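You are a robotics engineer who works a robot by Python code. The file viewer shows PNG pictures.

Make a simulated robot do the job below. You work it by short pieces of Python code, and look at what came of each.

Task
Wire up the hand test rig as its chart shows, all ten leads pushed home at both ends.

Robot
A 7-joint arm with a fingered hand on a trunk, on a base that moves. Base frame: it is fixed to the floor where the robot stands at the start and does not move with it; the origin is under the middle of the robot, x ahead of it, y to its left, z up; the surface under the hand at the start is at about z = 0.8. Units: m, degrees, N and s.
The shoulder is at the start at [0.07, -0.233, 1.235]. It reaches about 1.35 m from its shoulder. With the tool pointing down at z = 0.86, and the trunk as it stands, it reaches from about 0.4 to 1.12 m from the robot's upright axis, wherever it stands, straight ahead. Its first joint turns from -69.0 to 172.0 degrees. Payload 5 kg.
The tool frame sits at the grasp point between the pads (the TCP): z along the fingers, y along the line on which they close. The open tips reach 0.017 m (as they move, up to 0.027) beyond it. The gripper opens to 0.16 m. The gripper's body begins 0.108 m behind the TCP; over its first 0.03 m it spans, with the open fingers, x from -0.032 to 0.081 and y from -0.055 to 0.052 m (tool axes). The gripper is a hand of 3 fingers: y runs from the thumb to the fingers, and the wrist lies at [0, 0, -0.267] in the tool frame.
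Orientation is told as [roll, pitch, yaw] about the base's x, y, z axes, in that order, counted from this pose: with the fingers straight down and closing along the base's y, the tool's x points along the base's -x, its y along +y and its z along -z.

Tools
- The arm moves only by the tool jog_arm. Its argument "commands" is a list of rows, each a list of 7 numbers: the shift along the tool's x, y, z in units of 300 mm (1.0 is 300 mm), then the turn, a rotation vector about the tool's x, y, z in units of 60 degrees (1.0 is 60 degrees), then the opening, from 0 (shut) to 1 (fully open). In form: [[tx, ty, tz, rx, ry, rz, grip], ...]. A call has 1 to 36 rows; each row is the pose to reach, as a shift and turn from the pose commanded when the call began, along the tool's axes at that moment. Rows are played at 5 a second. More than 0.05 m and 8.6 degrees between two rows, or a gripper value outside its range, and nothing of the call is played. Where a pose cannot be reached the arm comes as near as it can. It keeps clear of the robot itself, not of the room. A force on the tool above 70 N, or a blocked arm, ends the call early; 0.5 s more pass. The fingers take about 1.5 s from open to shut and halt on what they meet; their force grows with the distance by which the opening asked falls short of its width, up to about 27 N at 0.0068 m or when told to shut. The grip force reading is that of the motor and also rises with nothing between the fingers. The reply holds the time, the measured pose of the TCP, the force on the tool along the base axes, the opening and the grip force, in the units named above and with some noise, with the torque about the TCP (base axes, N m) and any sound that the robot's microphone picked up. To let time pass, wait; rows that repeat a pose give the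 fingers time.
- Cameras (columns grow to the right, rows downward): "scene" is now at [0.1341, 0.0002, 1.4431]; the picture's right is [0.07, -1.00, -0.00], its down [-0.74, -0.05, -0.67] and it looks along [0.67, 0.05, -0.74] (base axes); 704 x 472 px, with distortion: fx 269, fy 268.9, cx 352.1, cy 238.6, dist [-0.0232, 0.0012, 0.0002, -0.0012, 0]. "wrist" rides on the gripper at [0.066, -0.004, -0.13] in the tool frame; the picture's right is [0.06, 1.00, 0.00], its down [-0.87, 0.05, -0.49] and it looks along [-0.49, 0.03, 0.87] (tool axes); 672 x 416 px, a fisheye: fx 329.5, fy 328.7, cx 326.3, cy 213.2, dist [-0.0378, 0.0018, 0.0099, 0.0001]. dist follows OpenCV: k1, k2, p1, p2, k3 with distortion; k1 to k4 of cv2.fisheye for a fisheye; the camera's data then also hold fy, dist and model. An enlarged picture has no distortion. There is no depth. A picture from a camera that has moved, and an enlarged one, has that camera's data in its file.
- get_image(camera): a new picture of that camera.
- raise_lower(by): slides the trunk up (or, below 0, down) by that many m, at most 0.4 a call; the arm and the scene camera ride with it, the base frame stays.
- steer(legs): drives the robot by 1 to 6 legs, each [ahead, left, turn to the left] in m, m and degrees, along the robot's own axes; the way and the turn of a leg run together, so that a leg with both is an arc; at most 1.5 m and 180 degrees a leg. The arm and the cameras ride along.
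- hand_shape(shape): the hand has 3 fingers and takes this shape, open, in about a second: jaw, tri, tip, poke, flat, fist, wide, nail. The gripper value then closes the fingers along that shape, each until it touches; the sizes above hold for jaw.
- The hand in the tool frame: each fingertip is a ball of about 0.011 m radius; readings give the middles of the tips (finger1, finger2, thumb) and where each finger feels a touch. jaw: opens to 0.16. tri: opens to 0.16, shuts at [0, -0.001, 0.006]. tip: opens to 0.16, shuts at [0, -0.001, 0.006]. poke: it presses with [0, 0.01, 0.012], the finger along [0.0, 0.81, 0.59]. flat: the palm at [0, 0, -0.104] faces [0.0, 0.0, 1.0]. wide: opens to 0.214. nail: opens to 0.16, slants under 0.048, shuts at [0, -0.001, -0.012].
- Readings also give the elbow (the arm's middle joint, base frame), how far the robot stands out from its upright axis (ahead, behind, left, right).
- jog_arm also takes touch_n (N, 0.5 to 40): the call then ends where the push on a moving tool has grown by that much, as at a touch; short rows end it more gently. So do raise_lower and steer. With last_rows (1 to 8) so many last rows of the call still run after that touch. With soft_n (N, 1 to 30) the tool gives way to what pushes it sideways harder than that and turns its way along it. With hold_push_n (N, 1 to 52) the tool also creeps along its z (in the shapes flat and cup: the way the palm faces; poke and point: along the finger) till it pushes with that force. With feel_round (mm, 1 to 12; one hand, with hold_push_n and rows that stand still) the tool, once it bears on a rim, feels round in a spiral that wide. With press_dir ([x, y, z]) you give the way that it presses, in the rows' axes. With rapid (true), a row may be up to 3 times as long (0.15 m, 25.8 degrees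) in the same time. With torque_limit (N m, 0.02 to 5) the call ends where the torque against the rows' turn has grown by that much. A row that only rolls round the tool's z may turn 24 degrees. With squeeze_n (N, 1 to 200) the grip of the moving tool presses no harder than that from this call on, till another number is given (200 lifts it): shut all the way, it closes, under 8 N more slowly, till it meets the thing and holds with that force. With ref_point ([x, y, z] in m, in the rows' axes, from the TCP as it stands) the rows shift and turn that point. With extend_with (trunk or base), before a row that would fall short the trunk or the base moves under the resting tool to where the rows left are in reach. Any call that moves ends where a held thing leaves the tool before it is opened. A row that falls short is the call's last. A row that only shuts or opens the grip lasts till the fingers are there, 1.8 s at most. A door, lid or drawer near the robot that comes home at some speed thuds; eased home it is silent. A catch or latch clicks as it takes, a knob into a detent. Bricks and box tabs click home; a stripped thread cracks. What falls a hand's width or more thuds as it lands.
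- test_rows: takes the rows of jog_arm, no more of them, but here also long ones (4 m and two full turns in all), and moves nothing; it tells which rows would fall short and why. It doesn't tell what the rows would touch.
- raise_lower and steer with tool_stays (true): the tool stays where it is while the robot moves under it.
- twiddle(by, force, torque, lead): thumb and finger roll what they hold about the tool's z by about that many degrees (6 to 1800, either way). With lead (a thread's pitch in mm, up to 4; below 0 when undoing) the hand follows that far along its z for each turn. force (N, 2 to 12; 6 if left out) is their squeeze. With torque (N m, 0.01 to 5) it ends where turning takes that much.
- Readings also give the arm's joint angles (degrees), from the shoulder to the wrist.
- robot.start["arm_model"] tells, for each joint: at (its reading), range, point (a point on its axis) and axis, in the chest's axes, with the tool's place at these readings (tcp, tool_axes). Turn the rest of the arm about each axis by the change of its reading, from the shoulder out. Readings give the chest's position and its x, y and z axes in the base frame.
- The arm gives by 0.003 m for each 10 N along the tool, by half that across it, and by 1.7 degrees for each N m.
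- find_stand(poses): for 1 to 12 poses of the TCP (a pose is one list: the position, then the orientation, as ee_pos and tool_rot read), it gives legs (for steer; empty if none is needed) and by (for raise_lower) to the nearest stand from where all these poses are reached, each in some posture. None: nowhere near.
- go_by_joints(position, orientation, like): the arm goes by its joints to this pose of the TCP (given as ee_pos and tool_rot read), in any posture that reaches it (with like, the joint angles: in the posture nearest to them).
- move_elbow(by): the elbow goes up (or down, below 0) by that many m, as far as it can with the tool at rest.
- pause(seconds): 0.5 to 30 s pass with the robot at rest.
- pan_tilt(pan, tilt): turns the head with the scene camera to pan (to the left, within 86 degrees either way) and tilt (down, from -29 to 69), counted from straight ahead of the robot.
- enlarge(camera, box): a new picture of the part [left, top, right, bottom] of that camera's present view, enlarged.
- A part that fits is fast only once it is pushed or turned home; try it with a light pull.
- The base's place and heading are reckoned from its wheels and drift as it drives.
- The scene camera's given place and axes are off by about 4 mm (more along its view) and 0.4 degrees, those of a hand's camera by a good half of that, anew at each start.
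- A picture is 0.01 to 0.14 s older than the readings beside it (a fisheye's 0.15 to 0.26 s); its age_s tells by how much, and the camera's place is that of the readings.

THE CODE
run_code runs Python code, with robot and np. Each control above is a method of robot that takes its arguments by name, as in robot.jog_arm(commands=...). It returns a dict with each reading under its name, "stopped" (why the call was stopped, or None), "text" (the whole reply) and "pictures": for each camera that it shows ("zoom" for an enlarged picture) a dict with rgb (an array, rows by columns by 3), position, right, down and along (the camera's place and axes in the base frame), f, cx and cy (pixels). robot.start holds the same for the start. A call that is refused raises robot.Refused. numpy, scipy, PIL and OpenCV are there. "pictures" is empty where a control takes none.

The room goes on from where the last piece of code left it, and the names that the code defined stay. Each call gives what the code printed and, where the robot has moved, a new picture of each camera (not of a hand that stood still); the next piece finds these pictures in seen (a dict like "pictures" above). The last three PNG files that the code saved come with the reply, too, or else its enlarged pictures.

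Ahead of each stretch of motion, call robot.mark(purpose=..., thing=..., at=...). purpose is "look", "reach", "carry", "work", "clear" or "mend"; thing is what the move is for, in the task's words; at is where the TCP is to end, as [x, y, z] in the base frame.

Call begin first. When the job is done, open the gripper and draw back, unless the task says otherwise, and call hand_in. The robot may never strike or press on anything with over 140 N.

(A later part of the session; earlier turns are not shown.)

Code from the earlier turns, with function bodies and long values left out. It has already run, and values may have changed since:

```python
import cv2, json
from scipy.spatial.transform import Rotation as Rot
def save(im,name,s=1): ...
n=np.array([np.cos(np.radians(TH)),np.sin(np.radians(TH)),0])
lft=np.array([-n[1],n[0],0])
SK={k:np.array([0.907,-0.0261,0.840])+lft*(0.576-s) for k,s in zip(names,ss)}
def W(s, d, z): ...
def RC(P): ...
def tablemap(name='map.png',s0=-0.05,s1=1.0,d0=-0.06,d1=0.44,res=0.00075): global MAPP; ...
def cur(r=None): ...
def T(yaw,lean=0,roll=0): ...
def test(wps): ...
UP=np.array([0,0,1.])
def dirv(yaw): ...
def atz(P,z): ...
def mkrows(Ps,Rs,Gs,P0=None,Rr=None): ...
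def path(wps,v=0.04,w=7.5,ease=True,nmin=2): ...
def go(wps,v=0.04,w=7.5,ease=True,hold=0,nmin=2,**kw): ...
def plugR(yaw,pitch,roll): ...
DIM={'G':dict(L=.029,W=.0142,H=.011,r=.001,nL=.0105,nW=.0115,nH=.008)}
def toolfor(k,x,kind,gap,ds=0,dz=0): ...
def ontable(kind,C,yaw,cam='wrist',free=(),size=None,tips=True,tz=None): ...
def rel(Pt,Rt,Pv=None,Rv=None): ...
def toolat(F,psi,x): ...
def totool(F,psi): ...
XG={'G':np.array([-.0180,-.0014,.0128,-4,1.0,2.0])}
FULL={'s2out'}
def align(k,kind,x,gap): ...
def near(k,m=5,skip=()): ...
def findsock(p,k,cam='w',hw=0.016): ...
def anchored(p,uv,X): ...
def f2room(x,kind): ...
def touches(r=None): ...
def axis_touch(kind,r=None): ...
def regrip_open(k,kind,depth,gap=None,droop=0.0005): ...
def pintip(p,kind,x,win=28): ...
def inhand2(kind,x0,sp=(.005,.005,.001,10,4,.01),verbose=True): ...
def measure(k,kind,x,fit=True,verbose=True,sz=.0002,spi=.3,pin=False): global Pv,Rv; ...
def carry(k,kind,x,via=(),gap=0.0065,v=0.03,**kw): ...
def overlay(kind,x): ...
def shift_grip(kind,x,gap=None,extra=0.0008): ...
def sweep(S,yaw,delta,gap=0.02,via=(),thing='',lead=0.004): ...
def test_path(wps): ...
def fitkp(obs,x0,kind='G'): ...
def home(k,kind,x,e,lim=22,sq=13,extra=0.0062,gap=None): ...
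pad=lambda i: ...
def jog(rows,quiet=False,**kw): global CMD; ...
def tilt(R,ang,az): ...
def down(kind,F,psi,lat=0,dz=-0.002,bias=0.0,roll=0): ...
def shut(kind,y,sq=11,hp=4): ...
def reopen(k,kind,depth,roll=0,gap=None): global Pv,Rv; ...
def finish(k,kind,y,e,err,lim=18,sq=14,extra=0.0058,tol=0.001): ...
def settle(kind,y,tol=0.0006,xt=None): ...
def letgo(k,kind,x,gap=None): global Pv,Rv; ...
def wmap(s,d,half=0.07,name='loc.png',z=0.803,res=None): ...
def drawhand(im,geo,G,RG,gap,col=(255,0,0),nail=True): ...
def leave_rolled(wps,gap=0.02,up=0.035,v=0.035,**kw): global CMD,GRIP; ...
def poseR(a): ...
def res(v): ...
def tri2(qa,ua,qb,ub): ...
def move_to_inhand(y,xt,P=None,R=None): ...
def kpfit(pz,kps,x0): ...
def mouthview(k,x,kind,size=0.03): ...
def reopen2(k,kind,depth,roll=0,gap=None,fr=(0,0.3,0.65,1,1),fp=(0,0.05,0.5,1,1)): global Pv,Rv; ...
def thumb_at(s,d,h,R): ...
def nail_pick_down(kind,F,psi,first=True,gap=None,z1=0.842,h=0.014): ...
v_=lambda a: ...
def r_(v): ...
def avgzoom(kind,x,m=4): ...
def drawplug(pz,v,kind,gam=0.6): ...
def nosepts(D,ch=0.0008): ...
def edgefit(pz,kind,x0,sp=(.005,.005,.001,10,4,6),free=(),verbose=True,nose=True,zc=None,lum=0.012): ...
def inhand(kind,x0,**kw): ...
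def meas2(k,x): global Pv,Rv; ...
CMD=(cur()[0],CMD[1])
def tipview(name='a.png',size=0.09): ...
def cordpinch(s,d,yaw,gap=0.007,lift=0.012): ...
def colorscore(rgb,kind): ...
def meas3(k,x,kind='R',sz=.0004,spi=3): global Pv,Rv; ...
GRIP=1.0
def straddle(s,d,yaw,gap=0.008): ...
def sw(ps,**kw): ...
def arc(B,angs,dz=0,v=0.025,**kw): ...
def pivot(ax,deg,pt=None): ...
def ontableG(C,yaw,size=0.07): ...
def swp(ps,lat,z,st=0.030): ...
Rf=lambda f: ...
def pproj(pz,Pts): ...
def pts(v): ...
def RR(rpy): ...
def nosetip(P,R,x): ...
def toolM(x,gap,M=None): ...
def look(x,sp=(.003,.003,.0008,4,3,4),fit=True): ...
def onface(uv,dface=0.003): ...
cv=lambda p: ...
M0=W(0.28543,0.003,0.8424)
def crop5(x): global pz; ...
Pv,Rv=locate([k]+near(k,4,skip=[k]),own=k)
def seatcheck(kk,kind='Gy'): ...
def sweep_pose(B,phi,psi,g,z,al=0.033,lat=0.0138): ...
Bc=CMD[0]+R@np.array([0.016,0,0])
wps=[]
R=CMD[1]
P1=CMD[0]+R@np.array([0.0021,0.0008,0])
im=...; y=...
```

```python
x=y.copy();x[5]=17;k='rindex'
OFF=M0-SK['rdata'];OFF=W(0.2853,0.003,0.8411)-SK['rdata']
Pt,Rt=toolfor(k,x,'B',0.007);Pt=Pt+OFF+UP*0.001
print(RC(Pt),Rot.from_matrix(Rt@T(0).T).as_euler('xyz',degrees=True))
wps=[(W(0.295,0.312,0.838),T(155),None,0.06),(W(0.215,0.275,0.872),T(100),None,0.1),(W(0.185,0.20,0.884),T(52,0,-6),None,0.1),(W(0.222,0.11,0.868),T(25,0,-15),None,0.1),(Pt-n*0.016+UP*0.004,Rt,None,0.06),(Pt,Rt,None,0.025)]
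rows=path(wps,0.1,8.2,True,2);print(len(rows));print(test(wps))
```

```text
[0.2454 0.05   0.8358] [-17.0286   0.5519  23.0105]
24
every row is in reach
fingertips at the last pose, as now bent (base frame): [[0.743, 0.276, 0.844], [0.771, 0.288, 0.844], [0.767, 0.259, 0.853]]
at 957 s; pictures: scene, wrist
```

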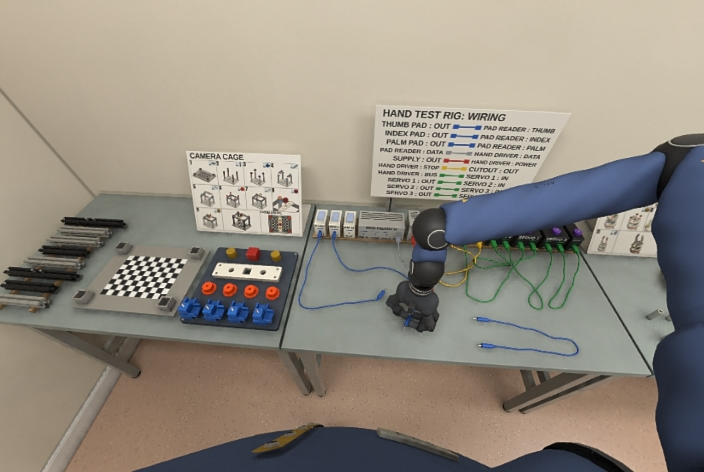

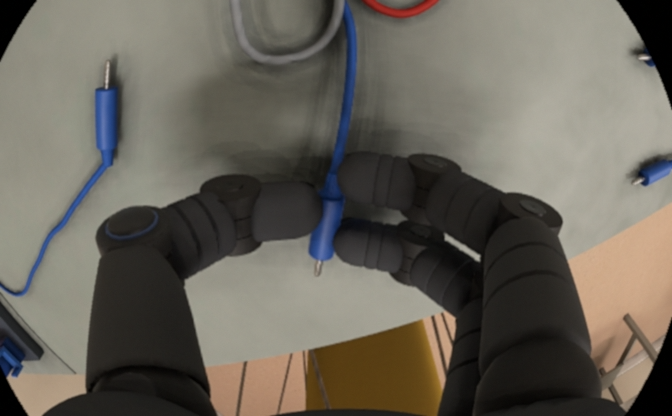

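```python
go(wps,v=0.1,w=8.2,hold=3)
x,e,im=measure(k,'B',x,pin=True,sz=.0005)
save(np.hstack([im,mouthview(k,x,'B',0.035)[:,672:]]),'a.png')
print(RC(Pv),RC(cur()[0]))
```

```text
t 963.0 rig [0.2477 0.0522 0.8366] rpy [-16.7, 0.2, 23.0] F(s,-d,z) [-0.9  0.5 -1. ] T [0.04, 0.02, 0.03] gap 0.0043 gf 8.1 q [100, 10, -126, 94, -71, 3, 75] stop None
    mean force: [-0.13, 0.24, 0.08]
    fingertips: [[0.0152, 0.0118, -0.0121], [-0.0146, 0.0121, -0.0118], [0.0002, -0.0138, -0.0142]]
    touch: [[0.0129, 0.0037, -0.003], [-0.0149, 0.0041, -0.0098], [-0.0027, -0.0062, -0.0072]]
    joints allow a turn about the tool's z of: [100.0, -250.0]
    meas-cmd mm (s,d,z) [2.2 2.3 0.8] rot [ 0.44 -0.2  -0.01]
  seen rindex bar:rindex bar:rdata rthumb bar:rthumb bar:power | shift [ 0.4 -0.4  0.5] res 1.1
pin [295. 552.] pred [297. 543.] q 2.67
fit F mm [-25.83  -2.88  -6.34] ypr [-6.4 -3.5 17. ] sd [0.31 0.04 0.39 0.14 0.45 0.01] n 114 med px 0.39 {}
nose tip off socket (s,gap,z) mm [ 1.15 10.24  6.24] plug ypr [ 0.7 -4.9  0.3] | body gap if level with socket 20.24
[0.2485 0.05   0.8371] [0.2477 0.0522 0.8366]
at 963 s; pictures: scene, wrist, a.png
```

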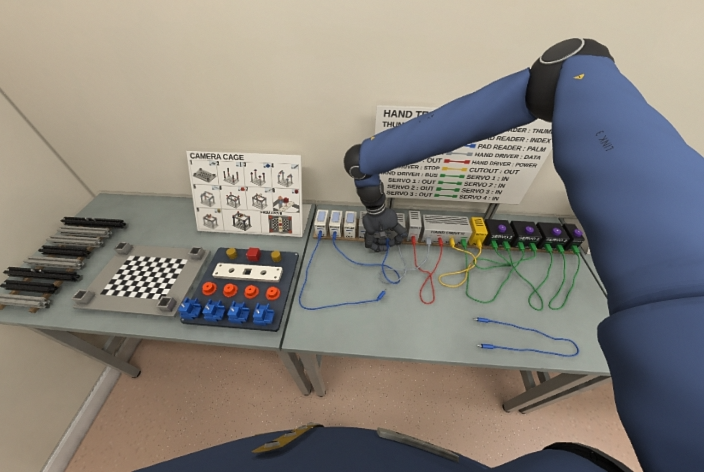

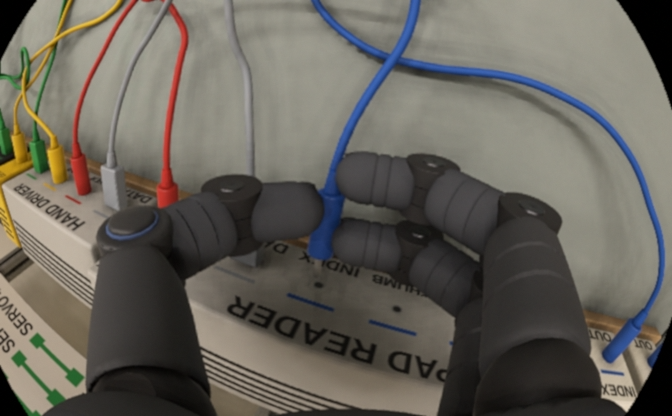

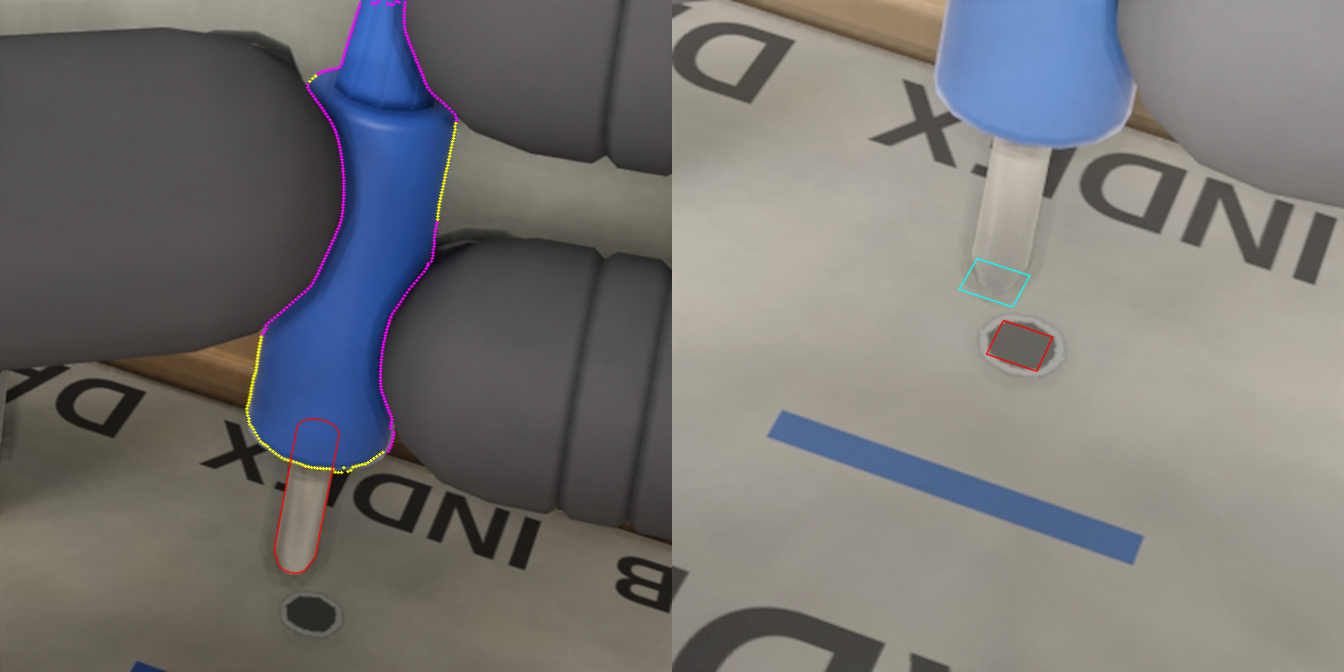

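```python
P_,R_,ang=align(k,'B',x,0.0035);P_=P_+UP*0.0014;print(ang,RC(P_)-RC(CMD[0]))
go([(P_,R_,None)],v=0.01,hold=3,touch_n=2.5)
x,e,im=measure(k,'B',x,pin=True,sz=.0003)
save(np.hstack([im,mouthview(k,x,'B',0.025)[:,:672]]),'a.png')
def armtip(x,kind='B'):
    Pc,Rc=cur();t=Pc+Rc@(x[:3]+plugR(*x[3:6])[:,0]*DIM[kind]['nL']);r=(RC(t)-RC(SK[k]+OFF))*1000;print('by the arm: tip - mouth',r.round(1));return r
armtip(x)
```

```text
4.9835670827920024 [-0.0016 -0.0062 -0.0014]
t 964.4 rig [0.2457 0.0453 0.8366] rpy [-16.3, 5.2, 22.4] F(s,-d,z) [-0.4 -0.5 -1.4] T [0.01, -0.02, 0.0] gap 0.0043 gf 8.2 q [99, 9, -127, 88, -72, 10, 71] stop None
    mean force: [-0.09, 0.12, 0.06]
    fingertips: [[0.0152, 0.0118, -0.0121], [-0.0146, 0.0121, -0.0118], [0.0002, -0.0138, -0.0142]]
    touch: [[0.0132, 0.0039, -0.0028], [-0.0146, 0.0039, -0.0087], [-0.0031, -0.0059, -0.0062]]
    joints allow a turn about the tool's z of: [100.0, -250.0]
    meas-cmd mm (s,d,z) [1.9 1.6 2.1] rot [ 0.35 -0.15 -0.  ]
  seen rindex bar:rindex rthumb bar:rthumb bar:ddata bar:power | shift [ 1.9 -2.2 -1.2] res 0.7
pin [302. 540.] pred [304. 535.] q 2.60
fit F mm [-25.84  -2.89  -6.4 ] ypr [-6.5 -3.9 17. ] sd [0.23 0.04 0.28 0.16 0.47 0.01] n 99 med px 0.45 {}
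nose tip off socket (s,gap,z) mm [0.51 2.51 2.07] plug ypr [ 0.  -0.3  0.2] | body gap if level with socket 15.21
by the arm: tip - mouth [1.  2.  0.2]
at 964 s; pictures: scene, wrist, a.png
```

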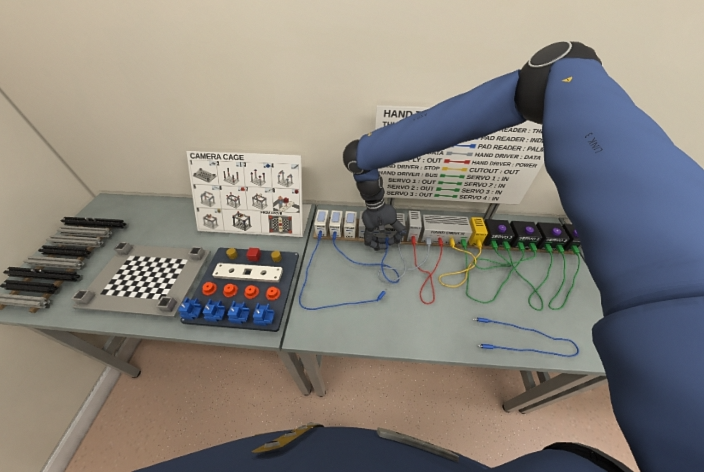

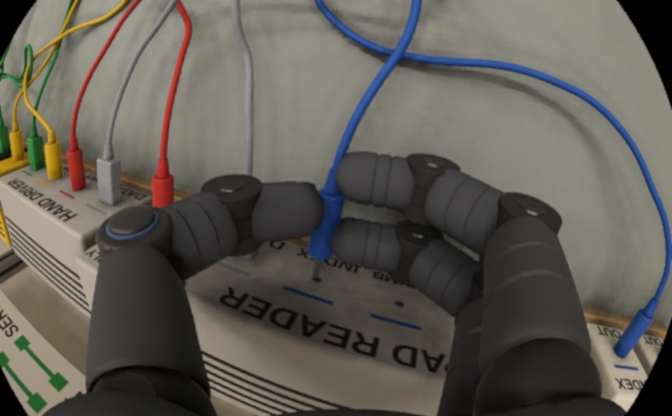

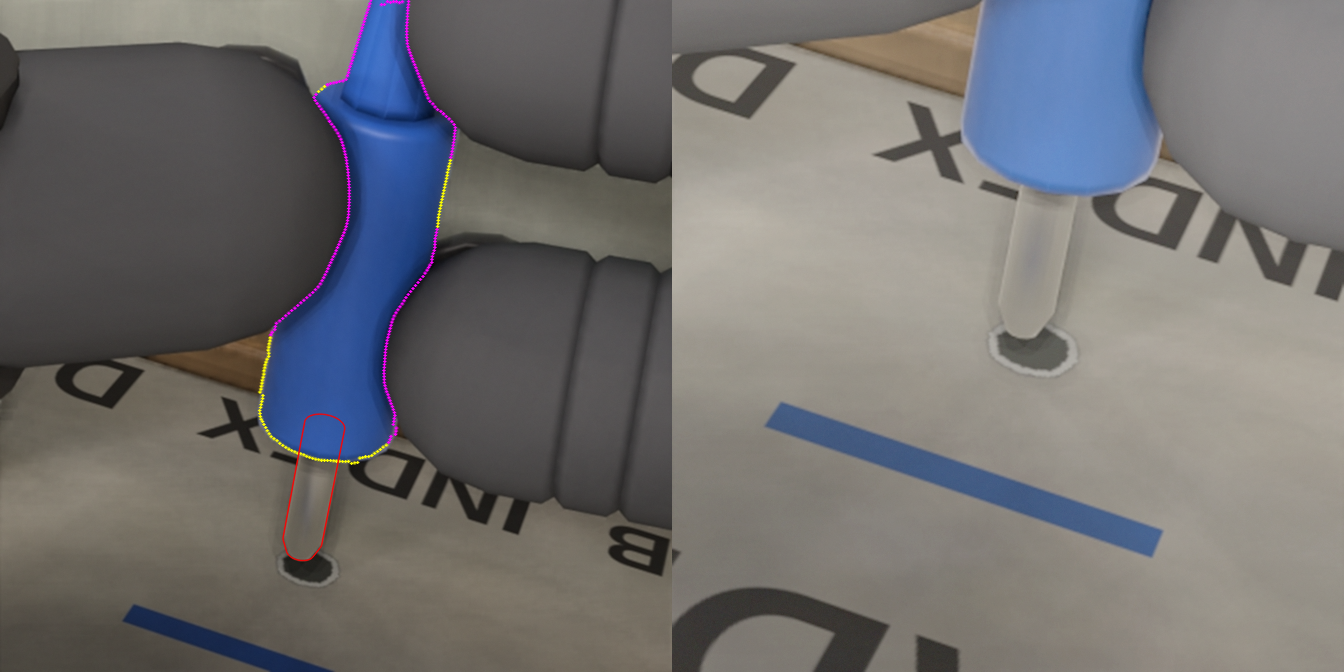

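```python
robot.mark(purpose='work',thing='index lead plug into PAD READER INDEX',at=list(CMD[0]+n*0.016))
Ps=CMD[0].copy()
go([(CMD[0]+n*0.011+lft*0.0003-UP*0.0003,CMD[1],None)],v=0.004,ease=False,touch_n=3.0,hold=2)
print('advanced',(CMD[0]-Ps)@n)
x,e,im=measure(k,'B',x,sz=.0004,spi=2)
save(np.hstack([im,mouthview(k,x,'B',0.025)[:,:672]]),'a.png');armtip(x)
```

```text
t 965.6 rig [0.2444 0.0383 0.8359] rpy [-16.3, 5.2, 22.3] F(s,-d,z) [ 0.8 -0.  -0.5] T [0.0, -0.02, -0.05] gap 0.0043 gf 7.5 q [99, 9, -127, 87, -72, 10, 70] stop stopped in row 4: the force on the tool changed by as much as was asked; the commanded pose now lies on the row's line, as far along as the tool got
    fingertips: [[0.0152, 0.0118, -0.0121], [-0.0146, 0.0121, -0.0118], [0.0, -0.0148, -0.0128]]
    touch: [[0.0124, 0.0044, -0.0023], [-0.0125, 0.0038, -0.0058], [-0.0042, -0.0059, -0.0048]]
    joints allow a turn about the tool's z of: [100.0, -250.0]
    stopped in row 4: the force on the tool changed by as much as was asked; the commanded pose now lies on the row's line, as far along as the tool got
    meas-cmd mm (s,d,z) [ 0.7 -0.1  1.6] rot [ 0.35 -0.15 -0.1 ]
advanced 0.005400720899998048
  seen bar:rindex bar:ddata bar:power bar:stop | shift [ 1.4 -2.  -0.8] res 0.3
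fit F mm [-24.94  -2.74  -6.38] ypr [-5.6 -4.  17. ] sd [0.3  0.06 0.31 0.3  1.67 0.01] n 92 med px 0.34 {}
nose tip off socket (s,gap,z) mm [-0.37 -4.18 -0.03] plug ypr [ 0.8 -0.2  0.2] | body gap if level with socket 9.87
by the arm: tip - mouth [-0.6 -4.1 -0.5]
at 966 s; pictures: scene, wrist, a.png
```

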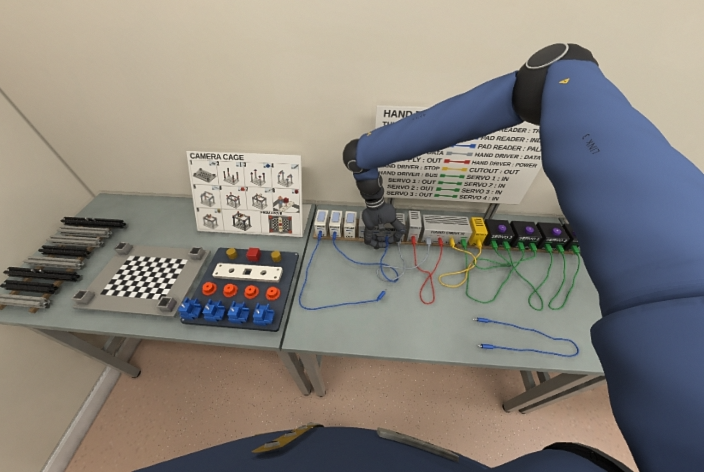

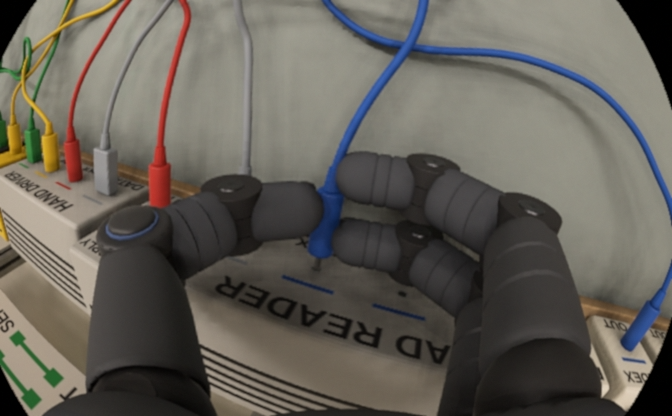

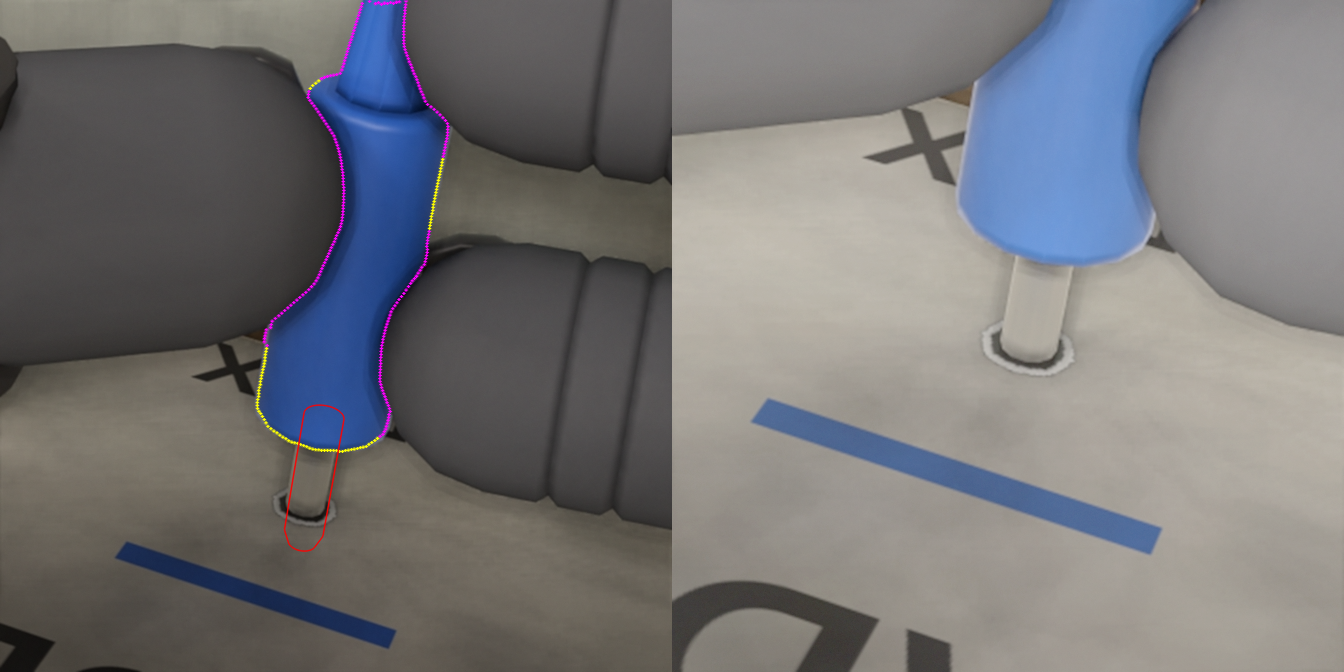

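```python
Ps=CMD[0].copy()
go([(CMD[0]+n*0.008,CMD[1],None)],v=0.005,ease=False,touch_n=9,squeeze_n=12,hold=2)
print('advanced',(CMD[0]-Ps)@n)
x,e,im=measure(k,'B',x,sz=.0006,spi=3)
save(np.hstack([im,mouthview(k,x,'B',0.025)[:,:672]]),'a.png');armtip(x)
```

```text
t 966.6 rig [0.2457 0.0322 0.8335] rpy [-16.3, 5.2, 22.4] F(s,-d,z) [-0.5 -7.2  2.6] T [0.0, -0.05, -0.02] gap 0.0034 gf 11.6 q [98, 9, -127, 86, -72, 10, 69] stop None
    mean force: [-7.23, -1.91, 1.35]
    fingertips: [[0.0152, 0.0118, -0.0121], [-0.0146, 0.0121, -0.0118], [0.0004, -0.0142, -0.0132]]
    touch: [[0.0132, 0.0036, -0.0024], [-0.0143, 0.0041, -0.0069], [-0.0044, -0.0063, -0.0052]]
    joints allow a turn about the tool's z of: [100.0, -250.0]
    meas-cmd mm (s,d,z) [ 2.1  1.8 -0.8] rot [ 0.35 -0.15 -0.  ]
advanced 0.008000000000000005
  seen bar:rindex bar:ddata bar:power bar:stop | shift [ 1.6 -2.3 -0.7] res 0.2
fit F mm [-23.49  -2.26  -6.45] ypr [-4.5 -4.9 17. ] sd [0.37 0.06 0.39 0.35 2.21 0.01] n 87 med px 0.30 {}
nose tip off socket (s,gap,z) mm [-0.43 -8.04  0.13] plug ypr [ 2.3 -0.8  0.3] | body gap if level with socket 5.98
by the arm: tip - mouth [ 0.1 -8.8 -2.7]
at 967 s; pictures: scene, wrist, a.png
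```

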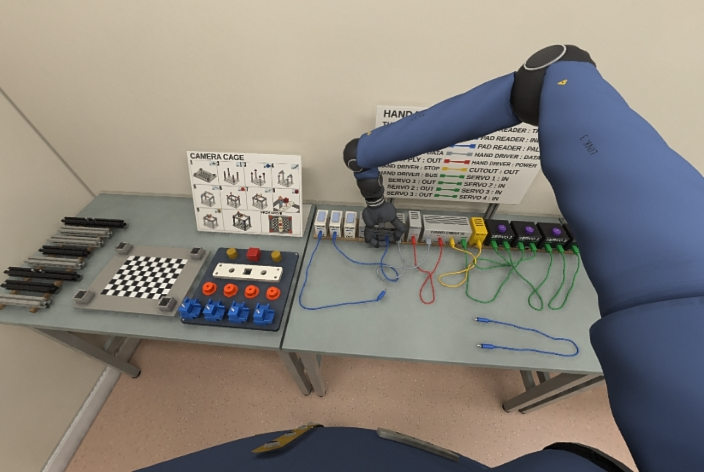

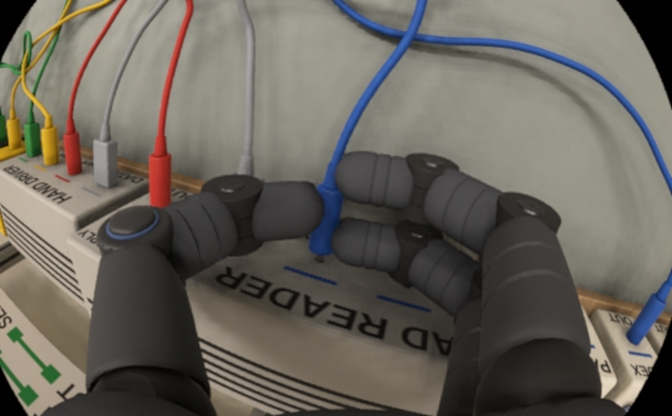

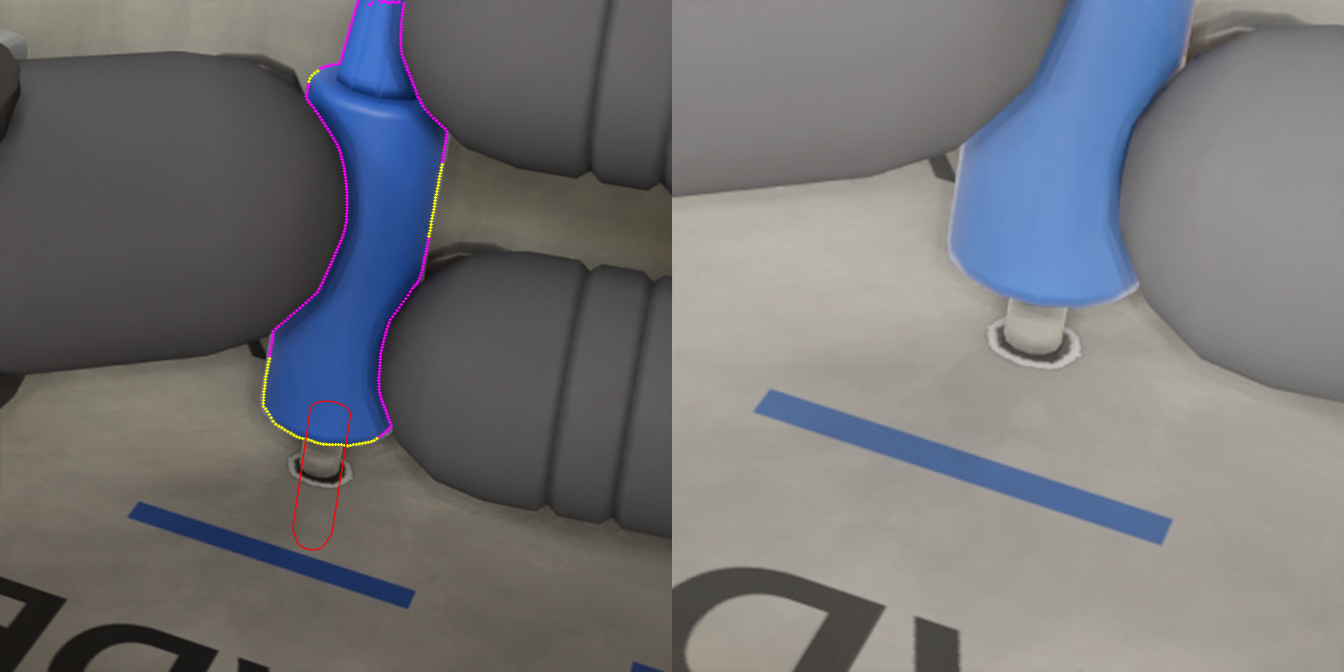

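```python
y,e,err,im=reopen2(k,'B',0.0082,roll=22,fr=(0,0,.5,1,1,1),fp=(0,0,.5,1,1,1))
save(np.hstack([im,mouthview(k,y,'B',0.035)[:,:672]]),'a.png')
```

```text
t 968.0 rig [0.2476 0.0343 0.8278] rpy [-21.6, 2.3, 23.4] F(s,-d,z) [ 0.6  0.  -0.1] T [0.0, -0.01, 0.01] gap 0.0147 gf 0.1 q [98, 6, -129, 87, -74, 6, 72] stop None
    mean force: [-0.07, -0.24, -0.13]
    fingertips: [[0.0145, 0.0187, -0.0124], [-0.0149, 0.0186, -0.0118], [-0.0006, -0.0205, -0.0133]]
    joints allow a turn about the tool's z of: [100.0, -250.0]
    meas-cmd mm (s,d,z) [ 1.1  0.  -0.6] rot [ 0.54 -0.17  0.17]
  seen bar:rindex rthumb bar:rthumb bar:ddata bar:power | shift [ 2.  -1.7  0.2] res 1.0
fit F mm [-25.36  -2.09 -11.12] ypr [-6.9 -0.9 22. ] sd [0.21 0.04 0.27 0.14 0.89 0.01] n 276 med px 0.80 {}
nose tip off socket (s,gap,z) mm [-0.37 -7.87  0.7 ] plug ypr [ 0.  -1.1  0.2] | body gap if level with socket 5.79
front on the true axis [-25.3  -2.1 -11.2] wanted [-26.2  -2.8 -12.2]
at 968 s; pictures: scene, wrist, a.png
```

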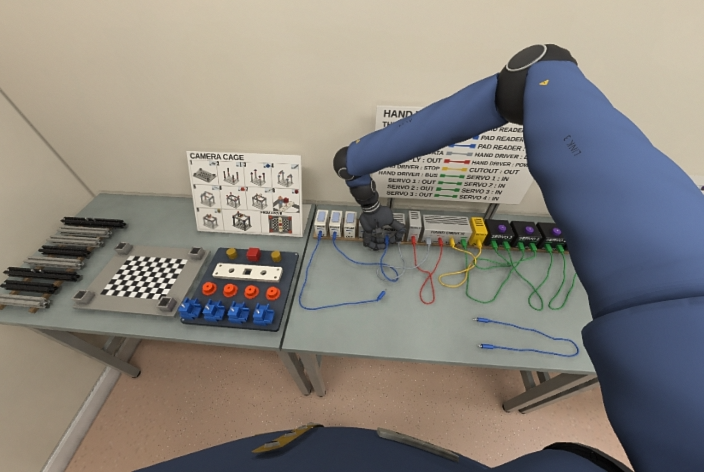

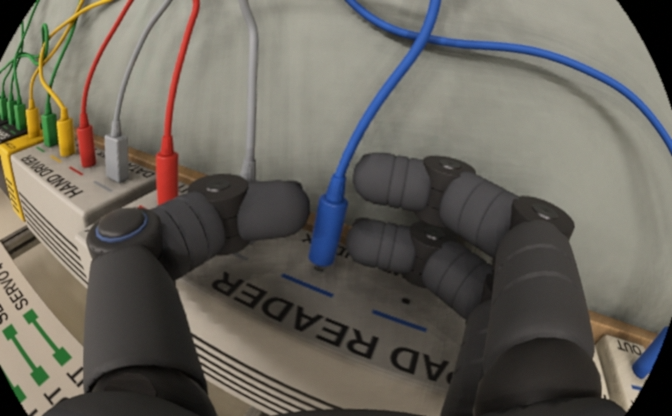

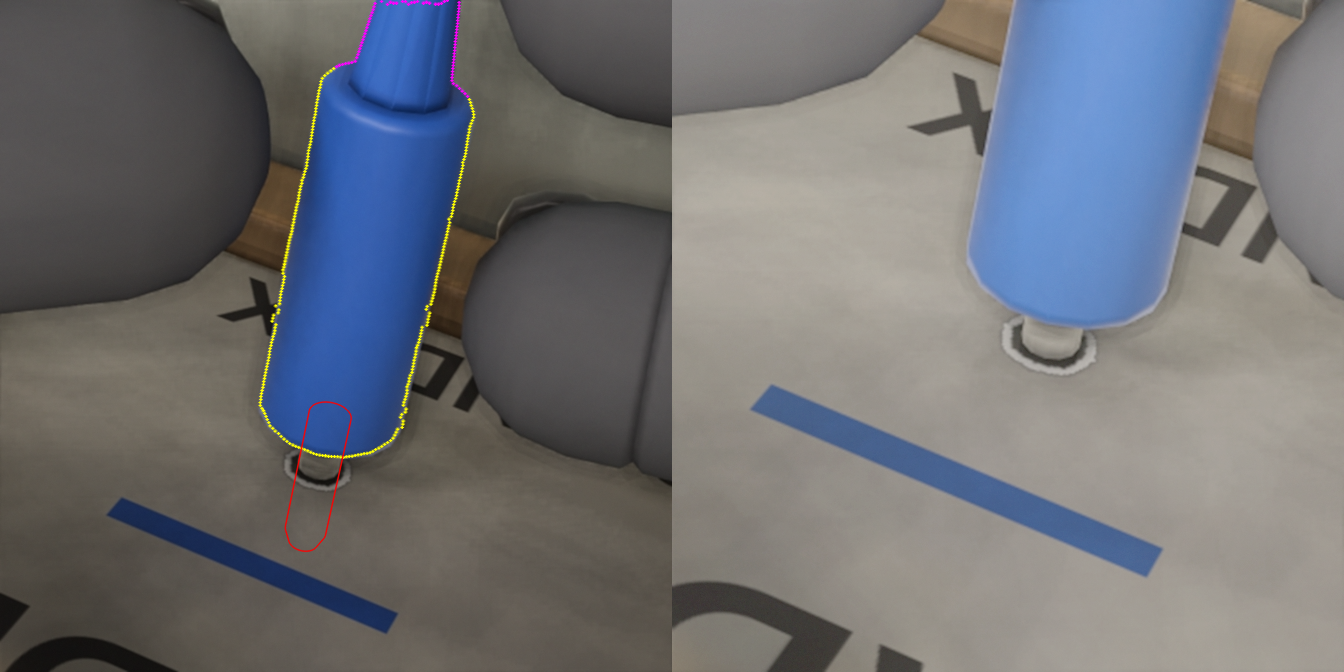

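```python
R=CMD[1];d=np.array([0.0009,0.0004,0.0008])
jog(mkrows([CMD[0]+R@d]*3,[R]*3,[GRIP,0,0]),squeeze_n=16,quiet=True)
go([(CMD[0]+n*0.0145,CMD[1],None)],v=0.005,ease=False,touch_n=17,hold=2)
x=np.array([-.0255,-.0028,-.012,-6.5,-0.5,22])
x,e=meas3(k,x,'B')
```

```text
t 970.6 rig [0.2476 0.0275 0.8271] rpy [-21.7, 2.4, 23.4] F(s,-d,z) [ 0.1 -0.6  0.2] T [0.04, -0.03, -0.02] gap 0.0062 gf 16.0 q [98, 6, -129, 86, -74, 6, 72] stop stopped in row 4: the force on the tool changed by as much as was asked; the commanded pose now lies on the row's line, as far along as the tool got
    fingertips: [[0.0151, 0.0132, -0.0113], [-0.0153, 0.0118, -0.0122], [0.0002, -0.0149, -0.014]]
    touch: [[0.0135, 0.0043, -0.013], [-0.014, 0.0042, -0.0125], [-0.0011, -0.0064, -0.0135]]
    joints allow a turn about the tool's z of: [100.0, -250.0]
    heard: snap
    stopped in row 4: the force on the tool changed by as much as was asked; the commanded pose now lies on the row's line, as far along as the tool got
    meas-cmd mm (s,d,z) [ 1.1  0.  -0.5] rot [ 0.41 -0.12  0.17]
  seen bar:rindex bar:ddata bar:power | shift [ 1.4 -2.2 -0.9] res 0.3
fit F mm [-26.43  -2.91 -12.03] ypr [-7.5 -2.3 22. ] sd [0.34 0.05 0.34 0.31 1.56 0.01] n 120 med px 0.48 {}
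nose tip off socket (s,gap,z) mm [  0.23 -15.36  -0.18] plug ypr [ 0.  -2.8  0.1] | body gap if level with socket -0.69
at 971 s; pictures: scene, wrist, a.png
```

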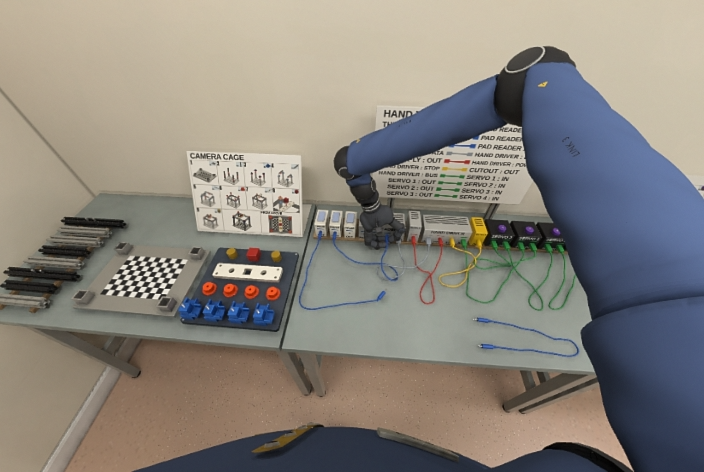

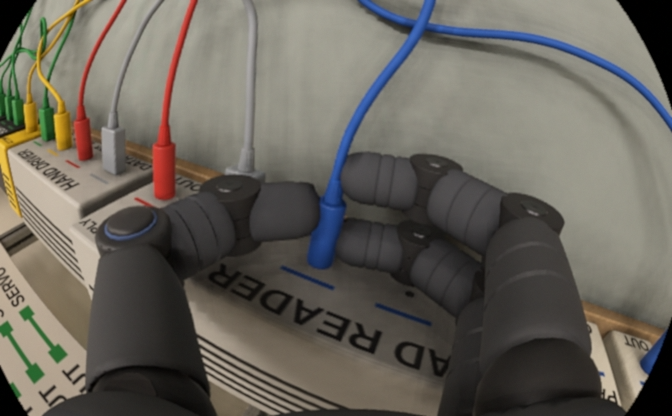

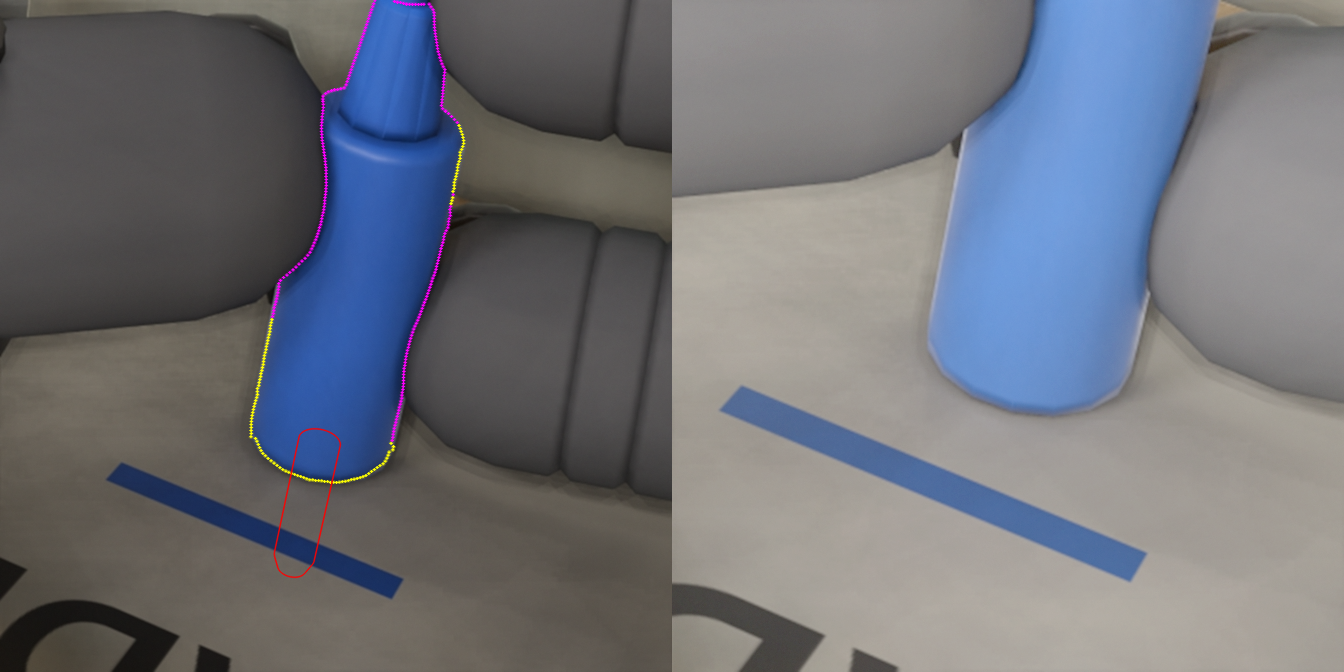

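```python
FULL.add('rindex') if isinstance(FULL,set) else FULL.append('rindex')
tablemap(s0=-0.07,s1=0.45,d0=-0.02,d1=0.36,res=0.0004)
F,psi,im=ontable('B',W(0.232,0.23,0.807),-15,cam='scene');print(F,psi)
```

```text
B scene F rig [0.2383 0.2189 0.8068] yaw -16.2 []
[0.6002 0.2256 0.8068] -16.17479520342952
at 971 s; pictures: map.png
```

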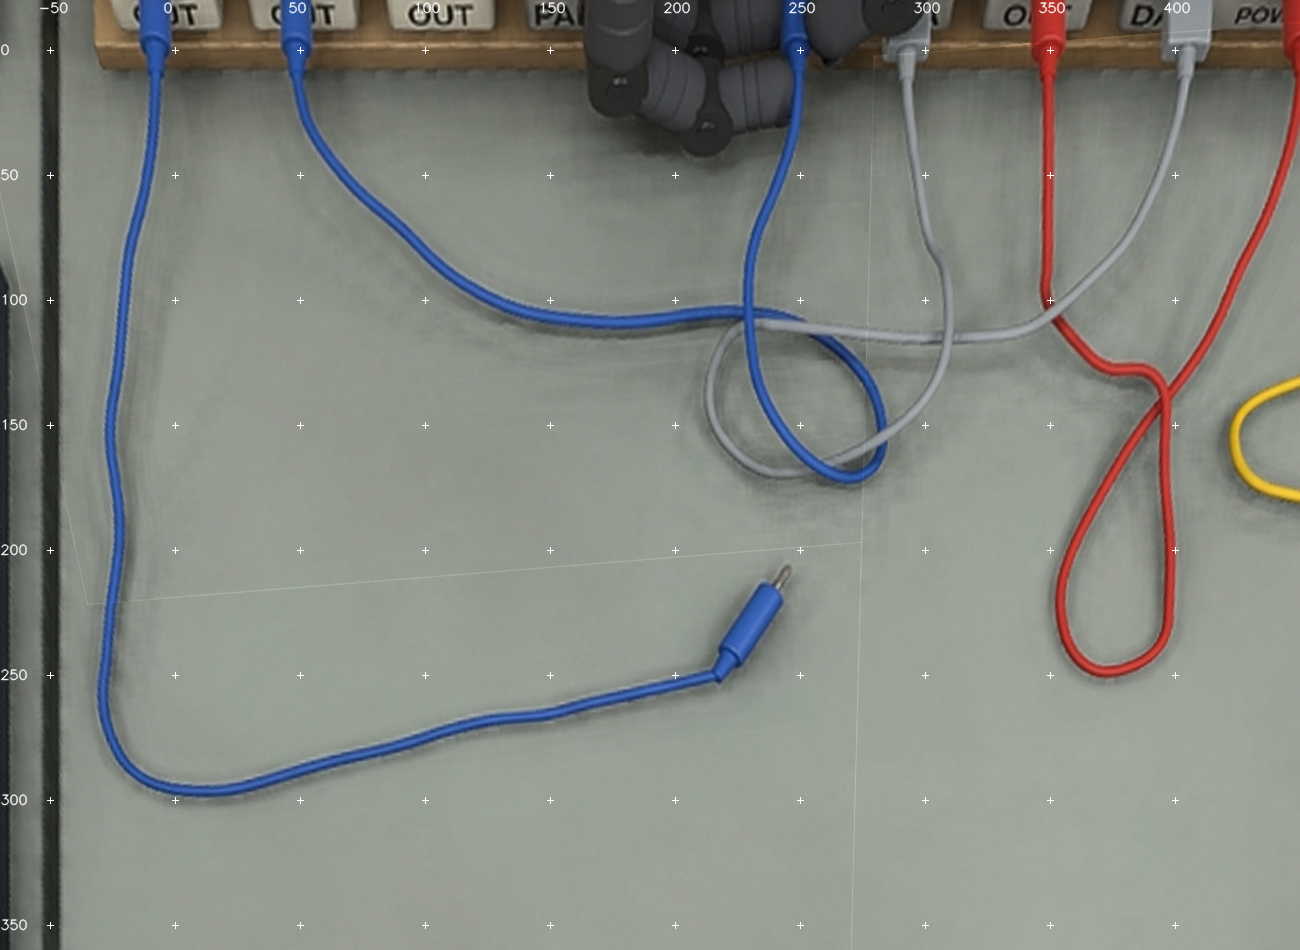

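```python
robot.mark(purpose='clear',thing='index lead plug in PAD READER INDEX',at=list(W(0.235,0.05,0.875)))
Cb=F-dirv(psi)*0.017;psh=-36
G,RG=toolat(Cb+dirv(psh)*0.017,psh,XG['B']);print(RC(G))
wps=[(W(0.228,0.10,0.88),T(10,0,-8),0.022,0.06),(W(0.224,0.20,0.86),T(-25),0.03,0.07),(atz(G,0.825),RG,0.03,0.04)]
leave_rolled(wps+[wps[-1][:3]+(0.04,)],gap=0.0165,up=0.04,v=0.07)
robot.mark(purpose='reach',thing='free plug of the thumb lead',at=list(G))
F,psi,im=ontable('B',F-dirv(psi)*0.0148,psi)
im2,geo=wmap(0.225,0.23,0.07)
Cb=F-dirv(psi)*0.017;G,RG=toolat(Cb+dirv(psh)*0.017,psh,XG['B'])
save(np.hstack([cv2.resize(im,(800,800)),drawhand(im2,geo,G,RG,0.028)[:800,:800]]),'a.png')
```

```text
[0.2233 0.2381 0.7997]
t 974.4 rig [0.2273 0.2393 0.8228] rpy [0.2, 0.1, -31.6] F(s,-d,z) [-0.2 -0.2  0.4] T [0.01, 0.02, 0.0] gap 0.0278 gf 0.0 q [94, 24, -120, 120, -63, -11, 142] stop None
    fingertips: [[0.0147, 0.025, -0.0116], [-0.0141, 0.0258, -0.0112], [-0.0001, -0.0275, -0.0128]]
    joints allow a turn about the tool's z of: [30.0, -320.0]
    meas-cmd mm (s,d,z) [ 4.   1.2 -2.2] rot [ 0.22 -0.02  0.4 ]
B wrist F rig [0.2371 0.2217 0.8068] yaw -16.4 []
at 974 s; pictures: scene, wrist, a.png
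```

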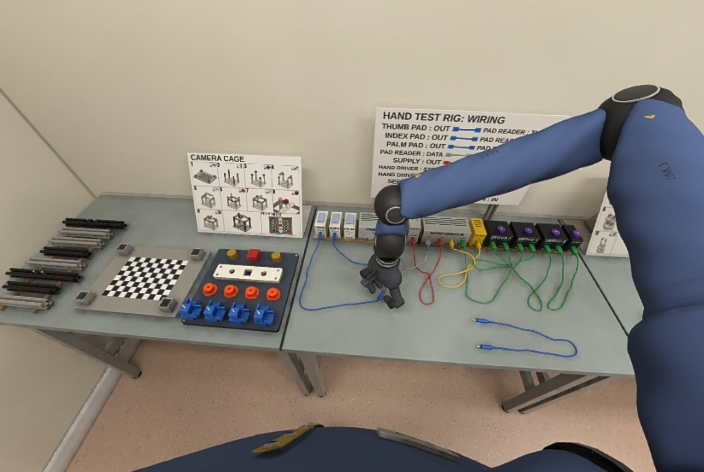

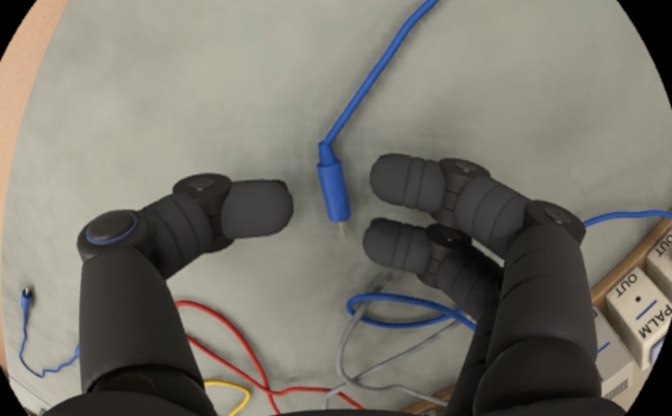

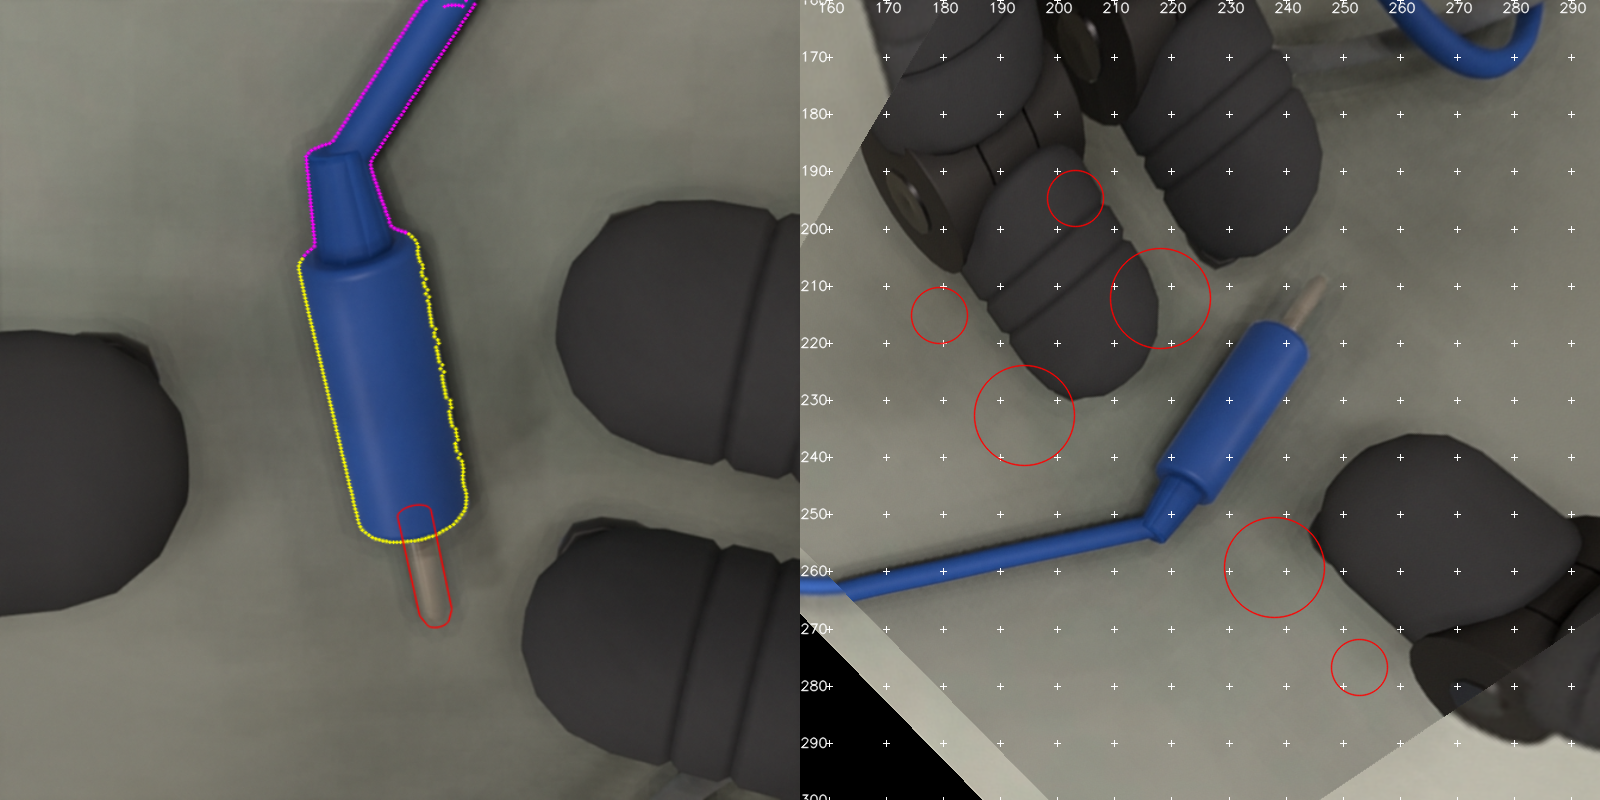

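```python
k='rthumb'
Pc,Rc=rel(G,RG)
go([(Pc+UP*0.007,Rc,0.026,0.025),(Pc-UP*0.003,Rc,0.026,0.006)],ease=False,touch_n=2.5)
x0=totool(F,psi);x0[2]=-0.007;x0[5]=0
y,im=inhand('B',x0,sp=[.005,.005,.001,10,.4,.01])
a=plugR(*y[3:6])[:,0];c=y[:3]-a*0.017;print('pivot in tool',c*1000,'front after straightening',(c[0]-0.017)*1000)
save(np.hstack([im,tipview(None,0.07)]),'a.png')
```

```text
t 975.9 rig [0.2194 0.2422 0.7981] rpy [0.2, 0.3, -32.0] F(s,-d,z) [ 0.7 -0.2  0.9] T [-0.03, -0.02, -0.02] gap 0.0259 gf 0.0 q [92, 23, -120, 118, -63, -12, 142] stop None
    fingertips: [[0.0152, 0.0239, -0.013], [-0.0154, 0.0238, -0.011], [-0.0004, -0.0253, -0.0124]]
    joints allow a turn about the tool's z of: [30.0, -320.0]
    meas-cmd mm (s,d,z) [ 2.   1.6 -2.5] rot [0.43 0.13 0.46]
fit F mm [-25.46   4.67  -6.42] ypr [15.6 -0.1  0. ] sd [0.21 0.04 0.27 0.11 0.38 0.01] n 255 med px 0.22 {}
pivot in tool [-9.0869  0.1029 -6.4035] front after straightening -26.086882831748888
at 976 s; pictures: scene, wrist, a.png
```

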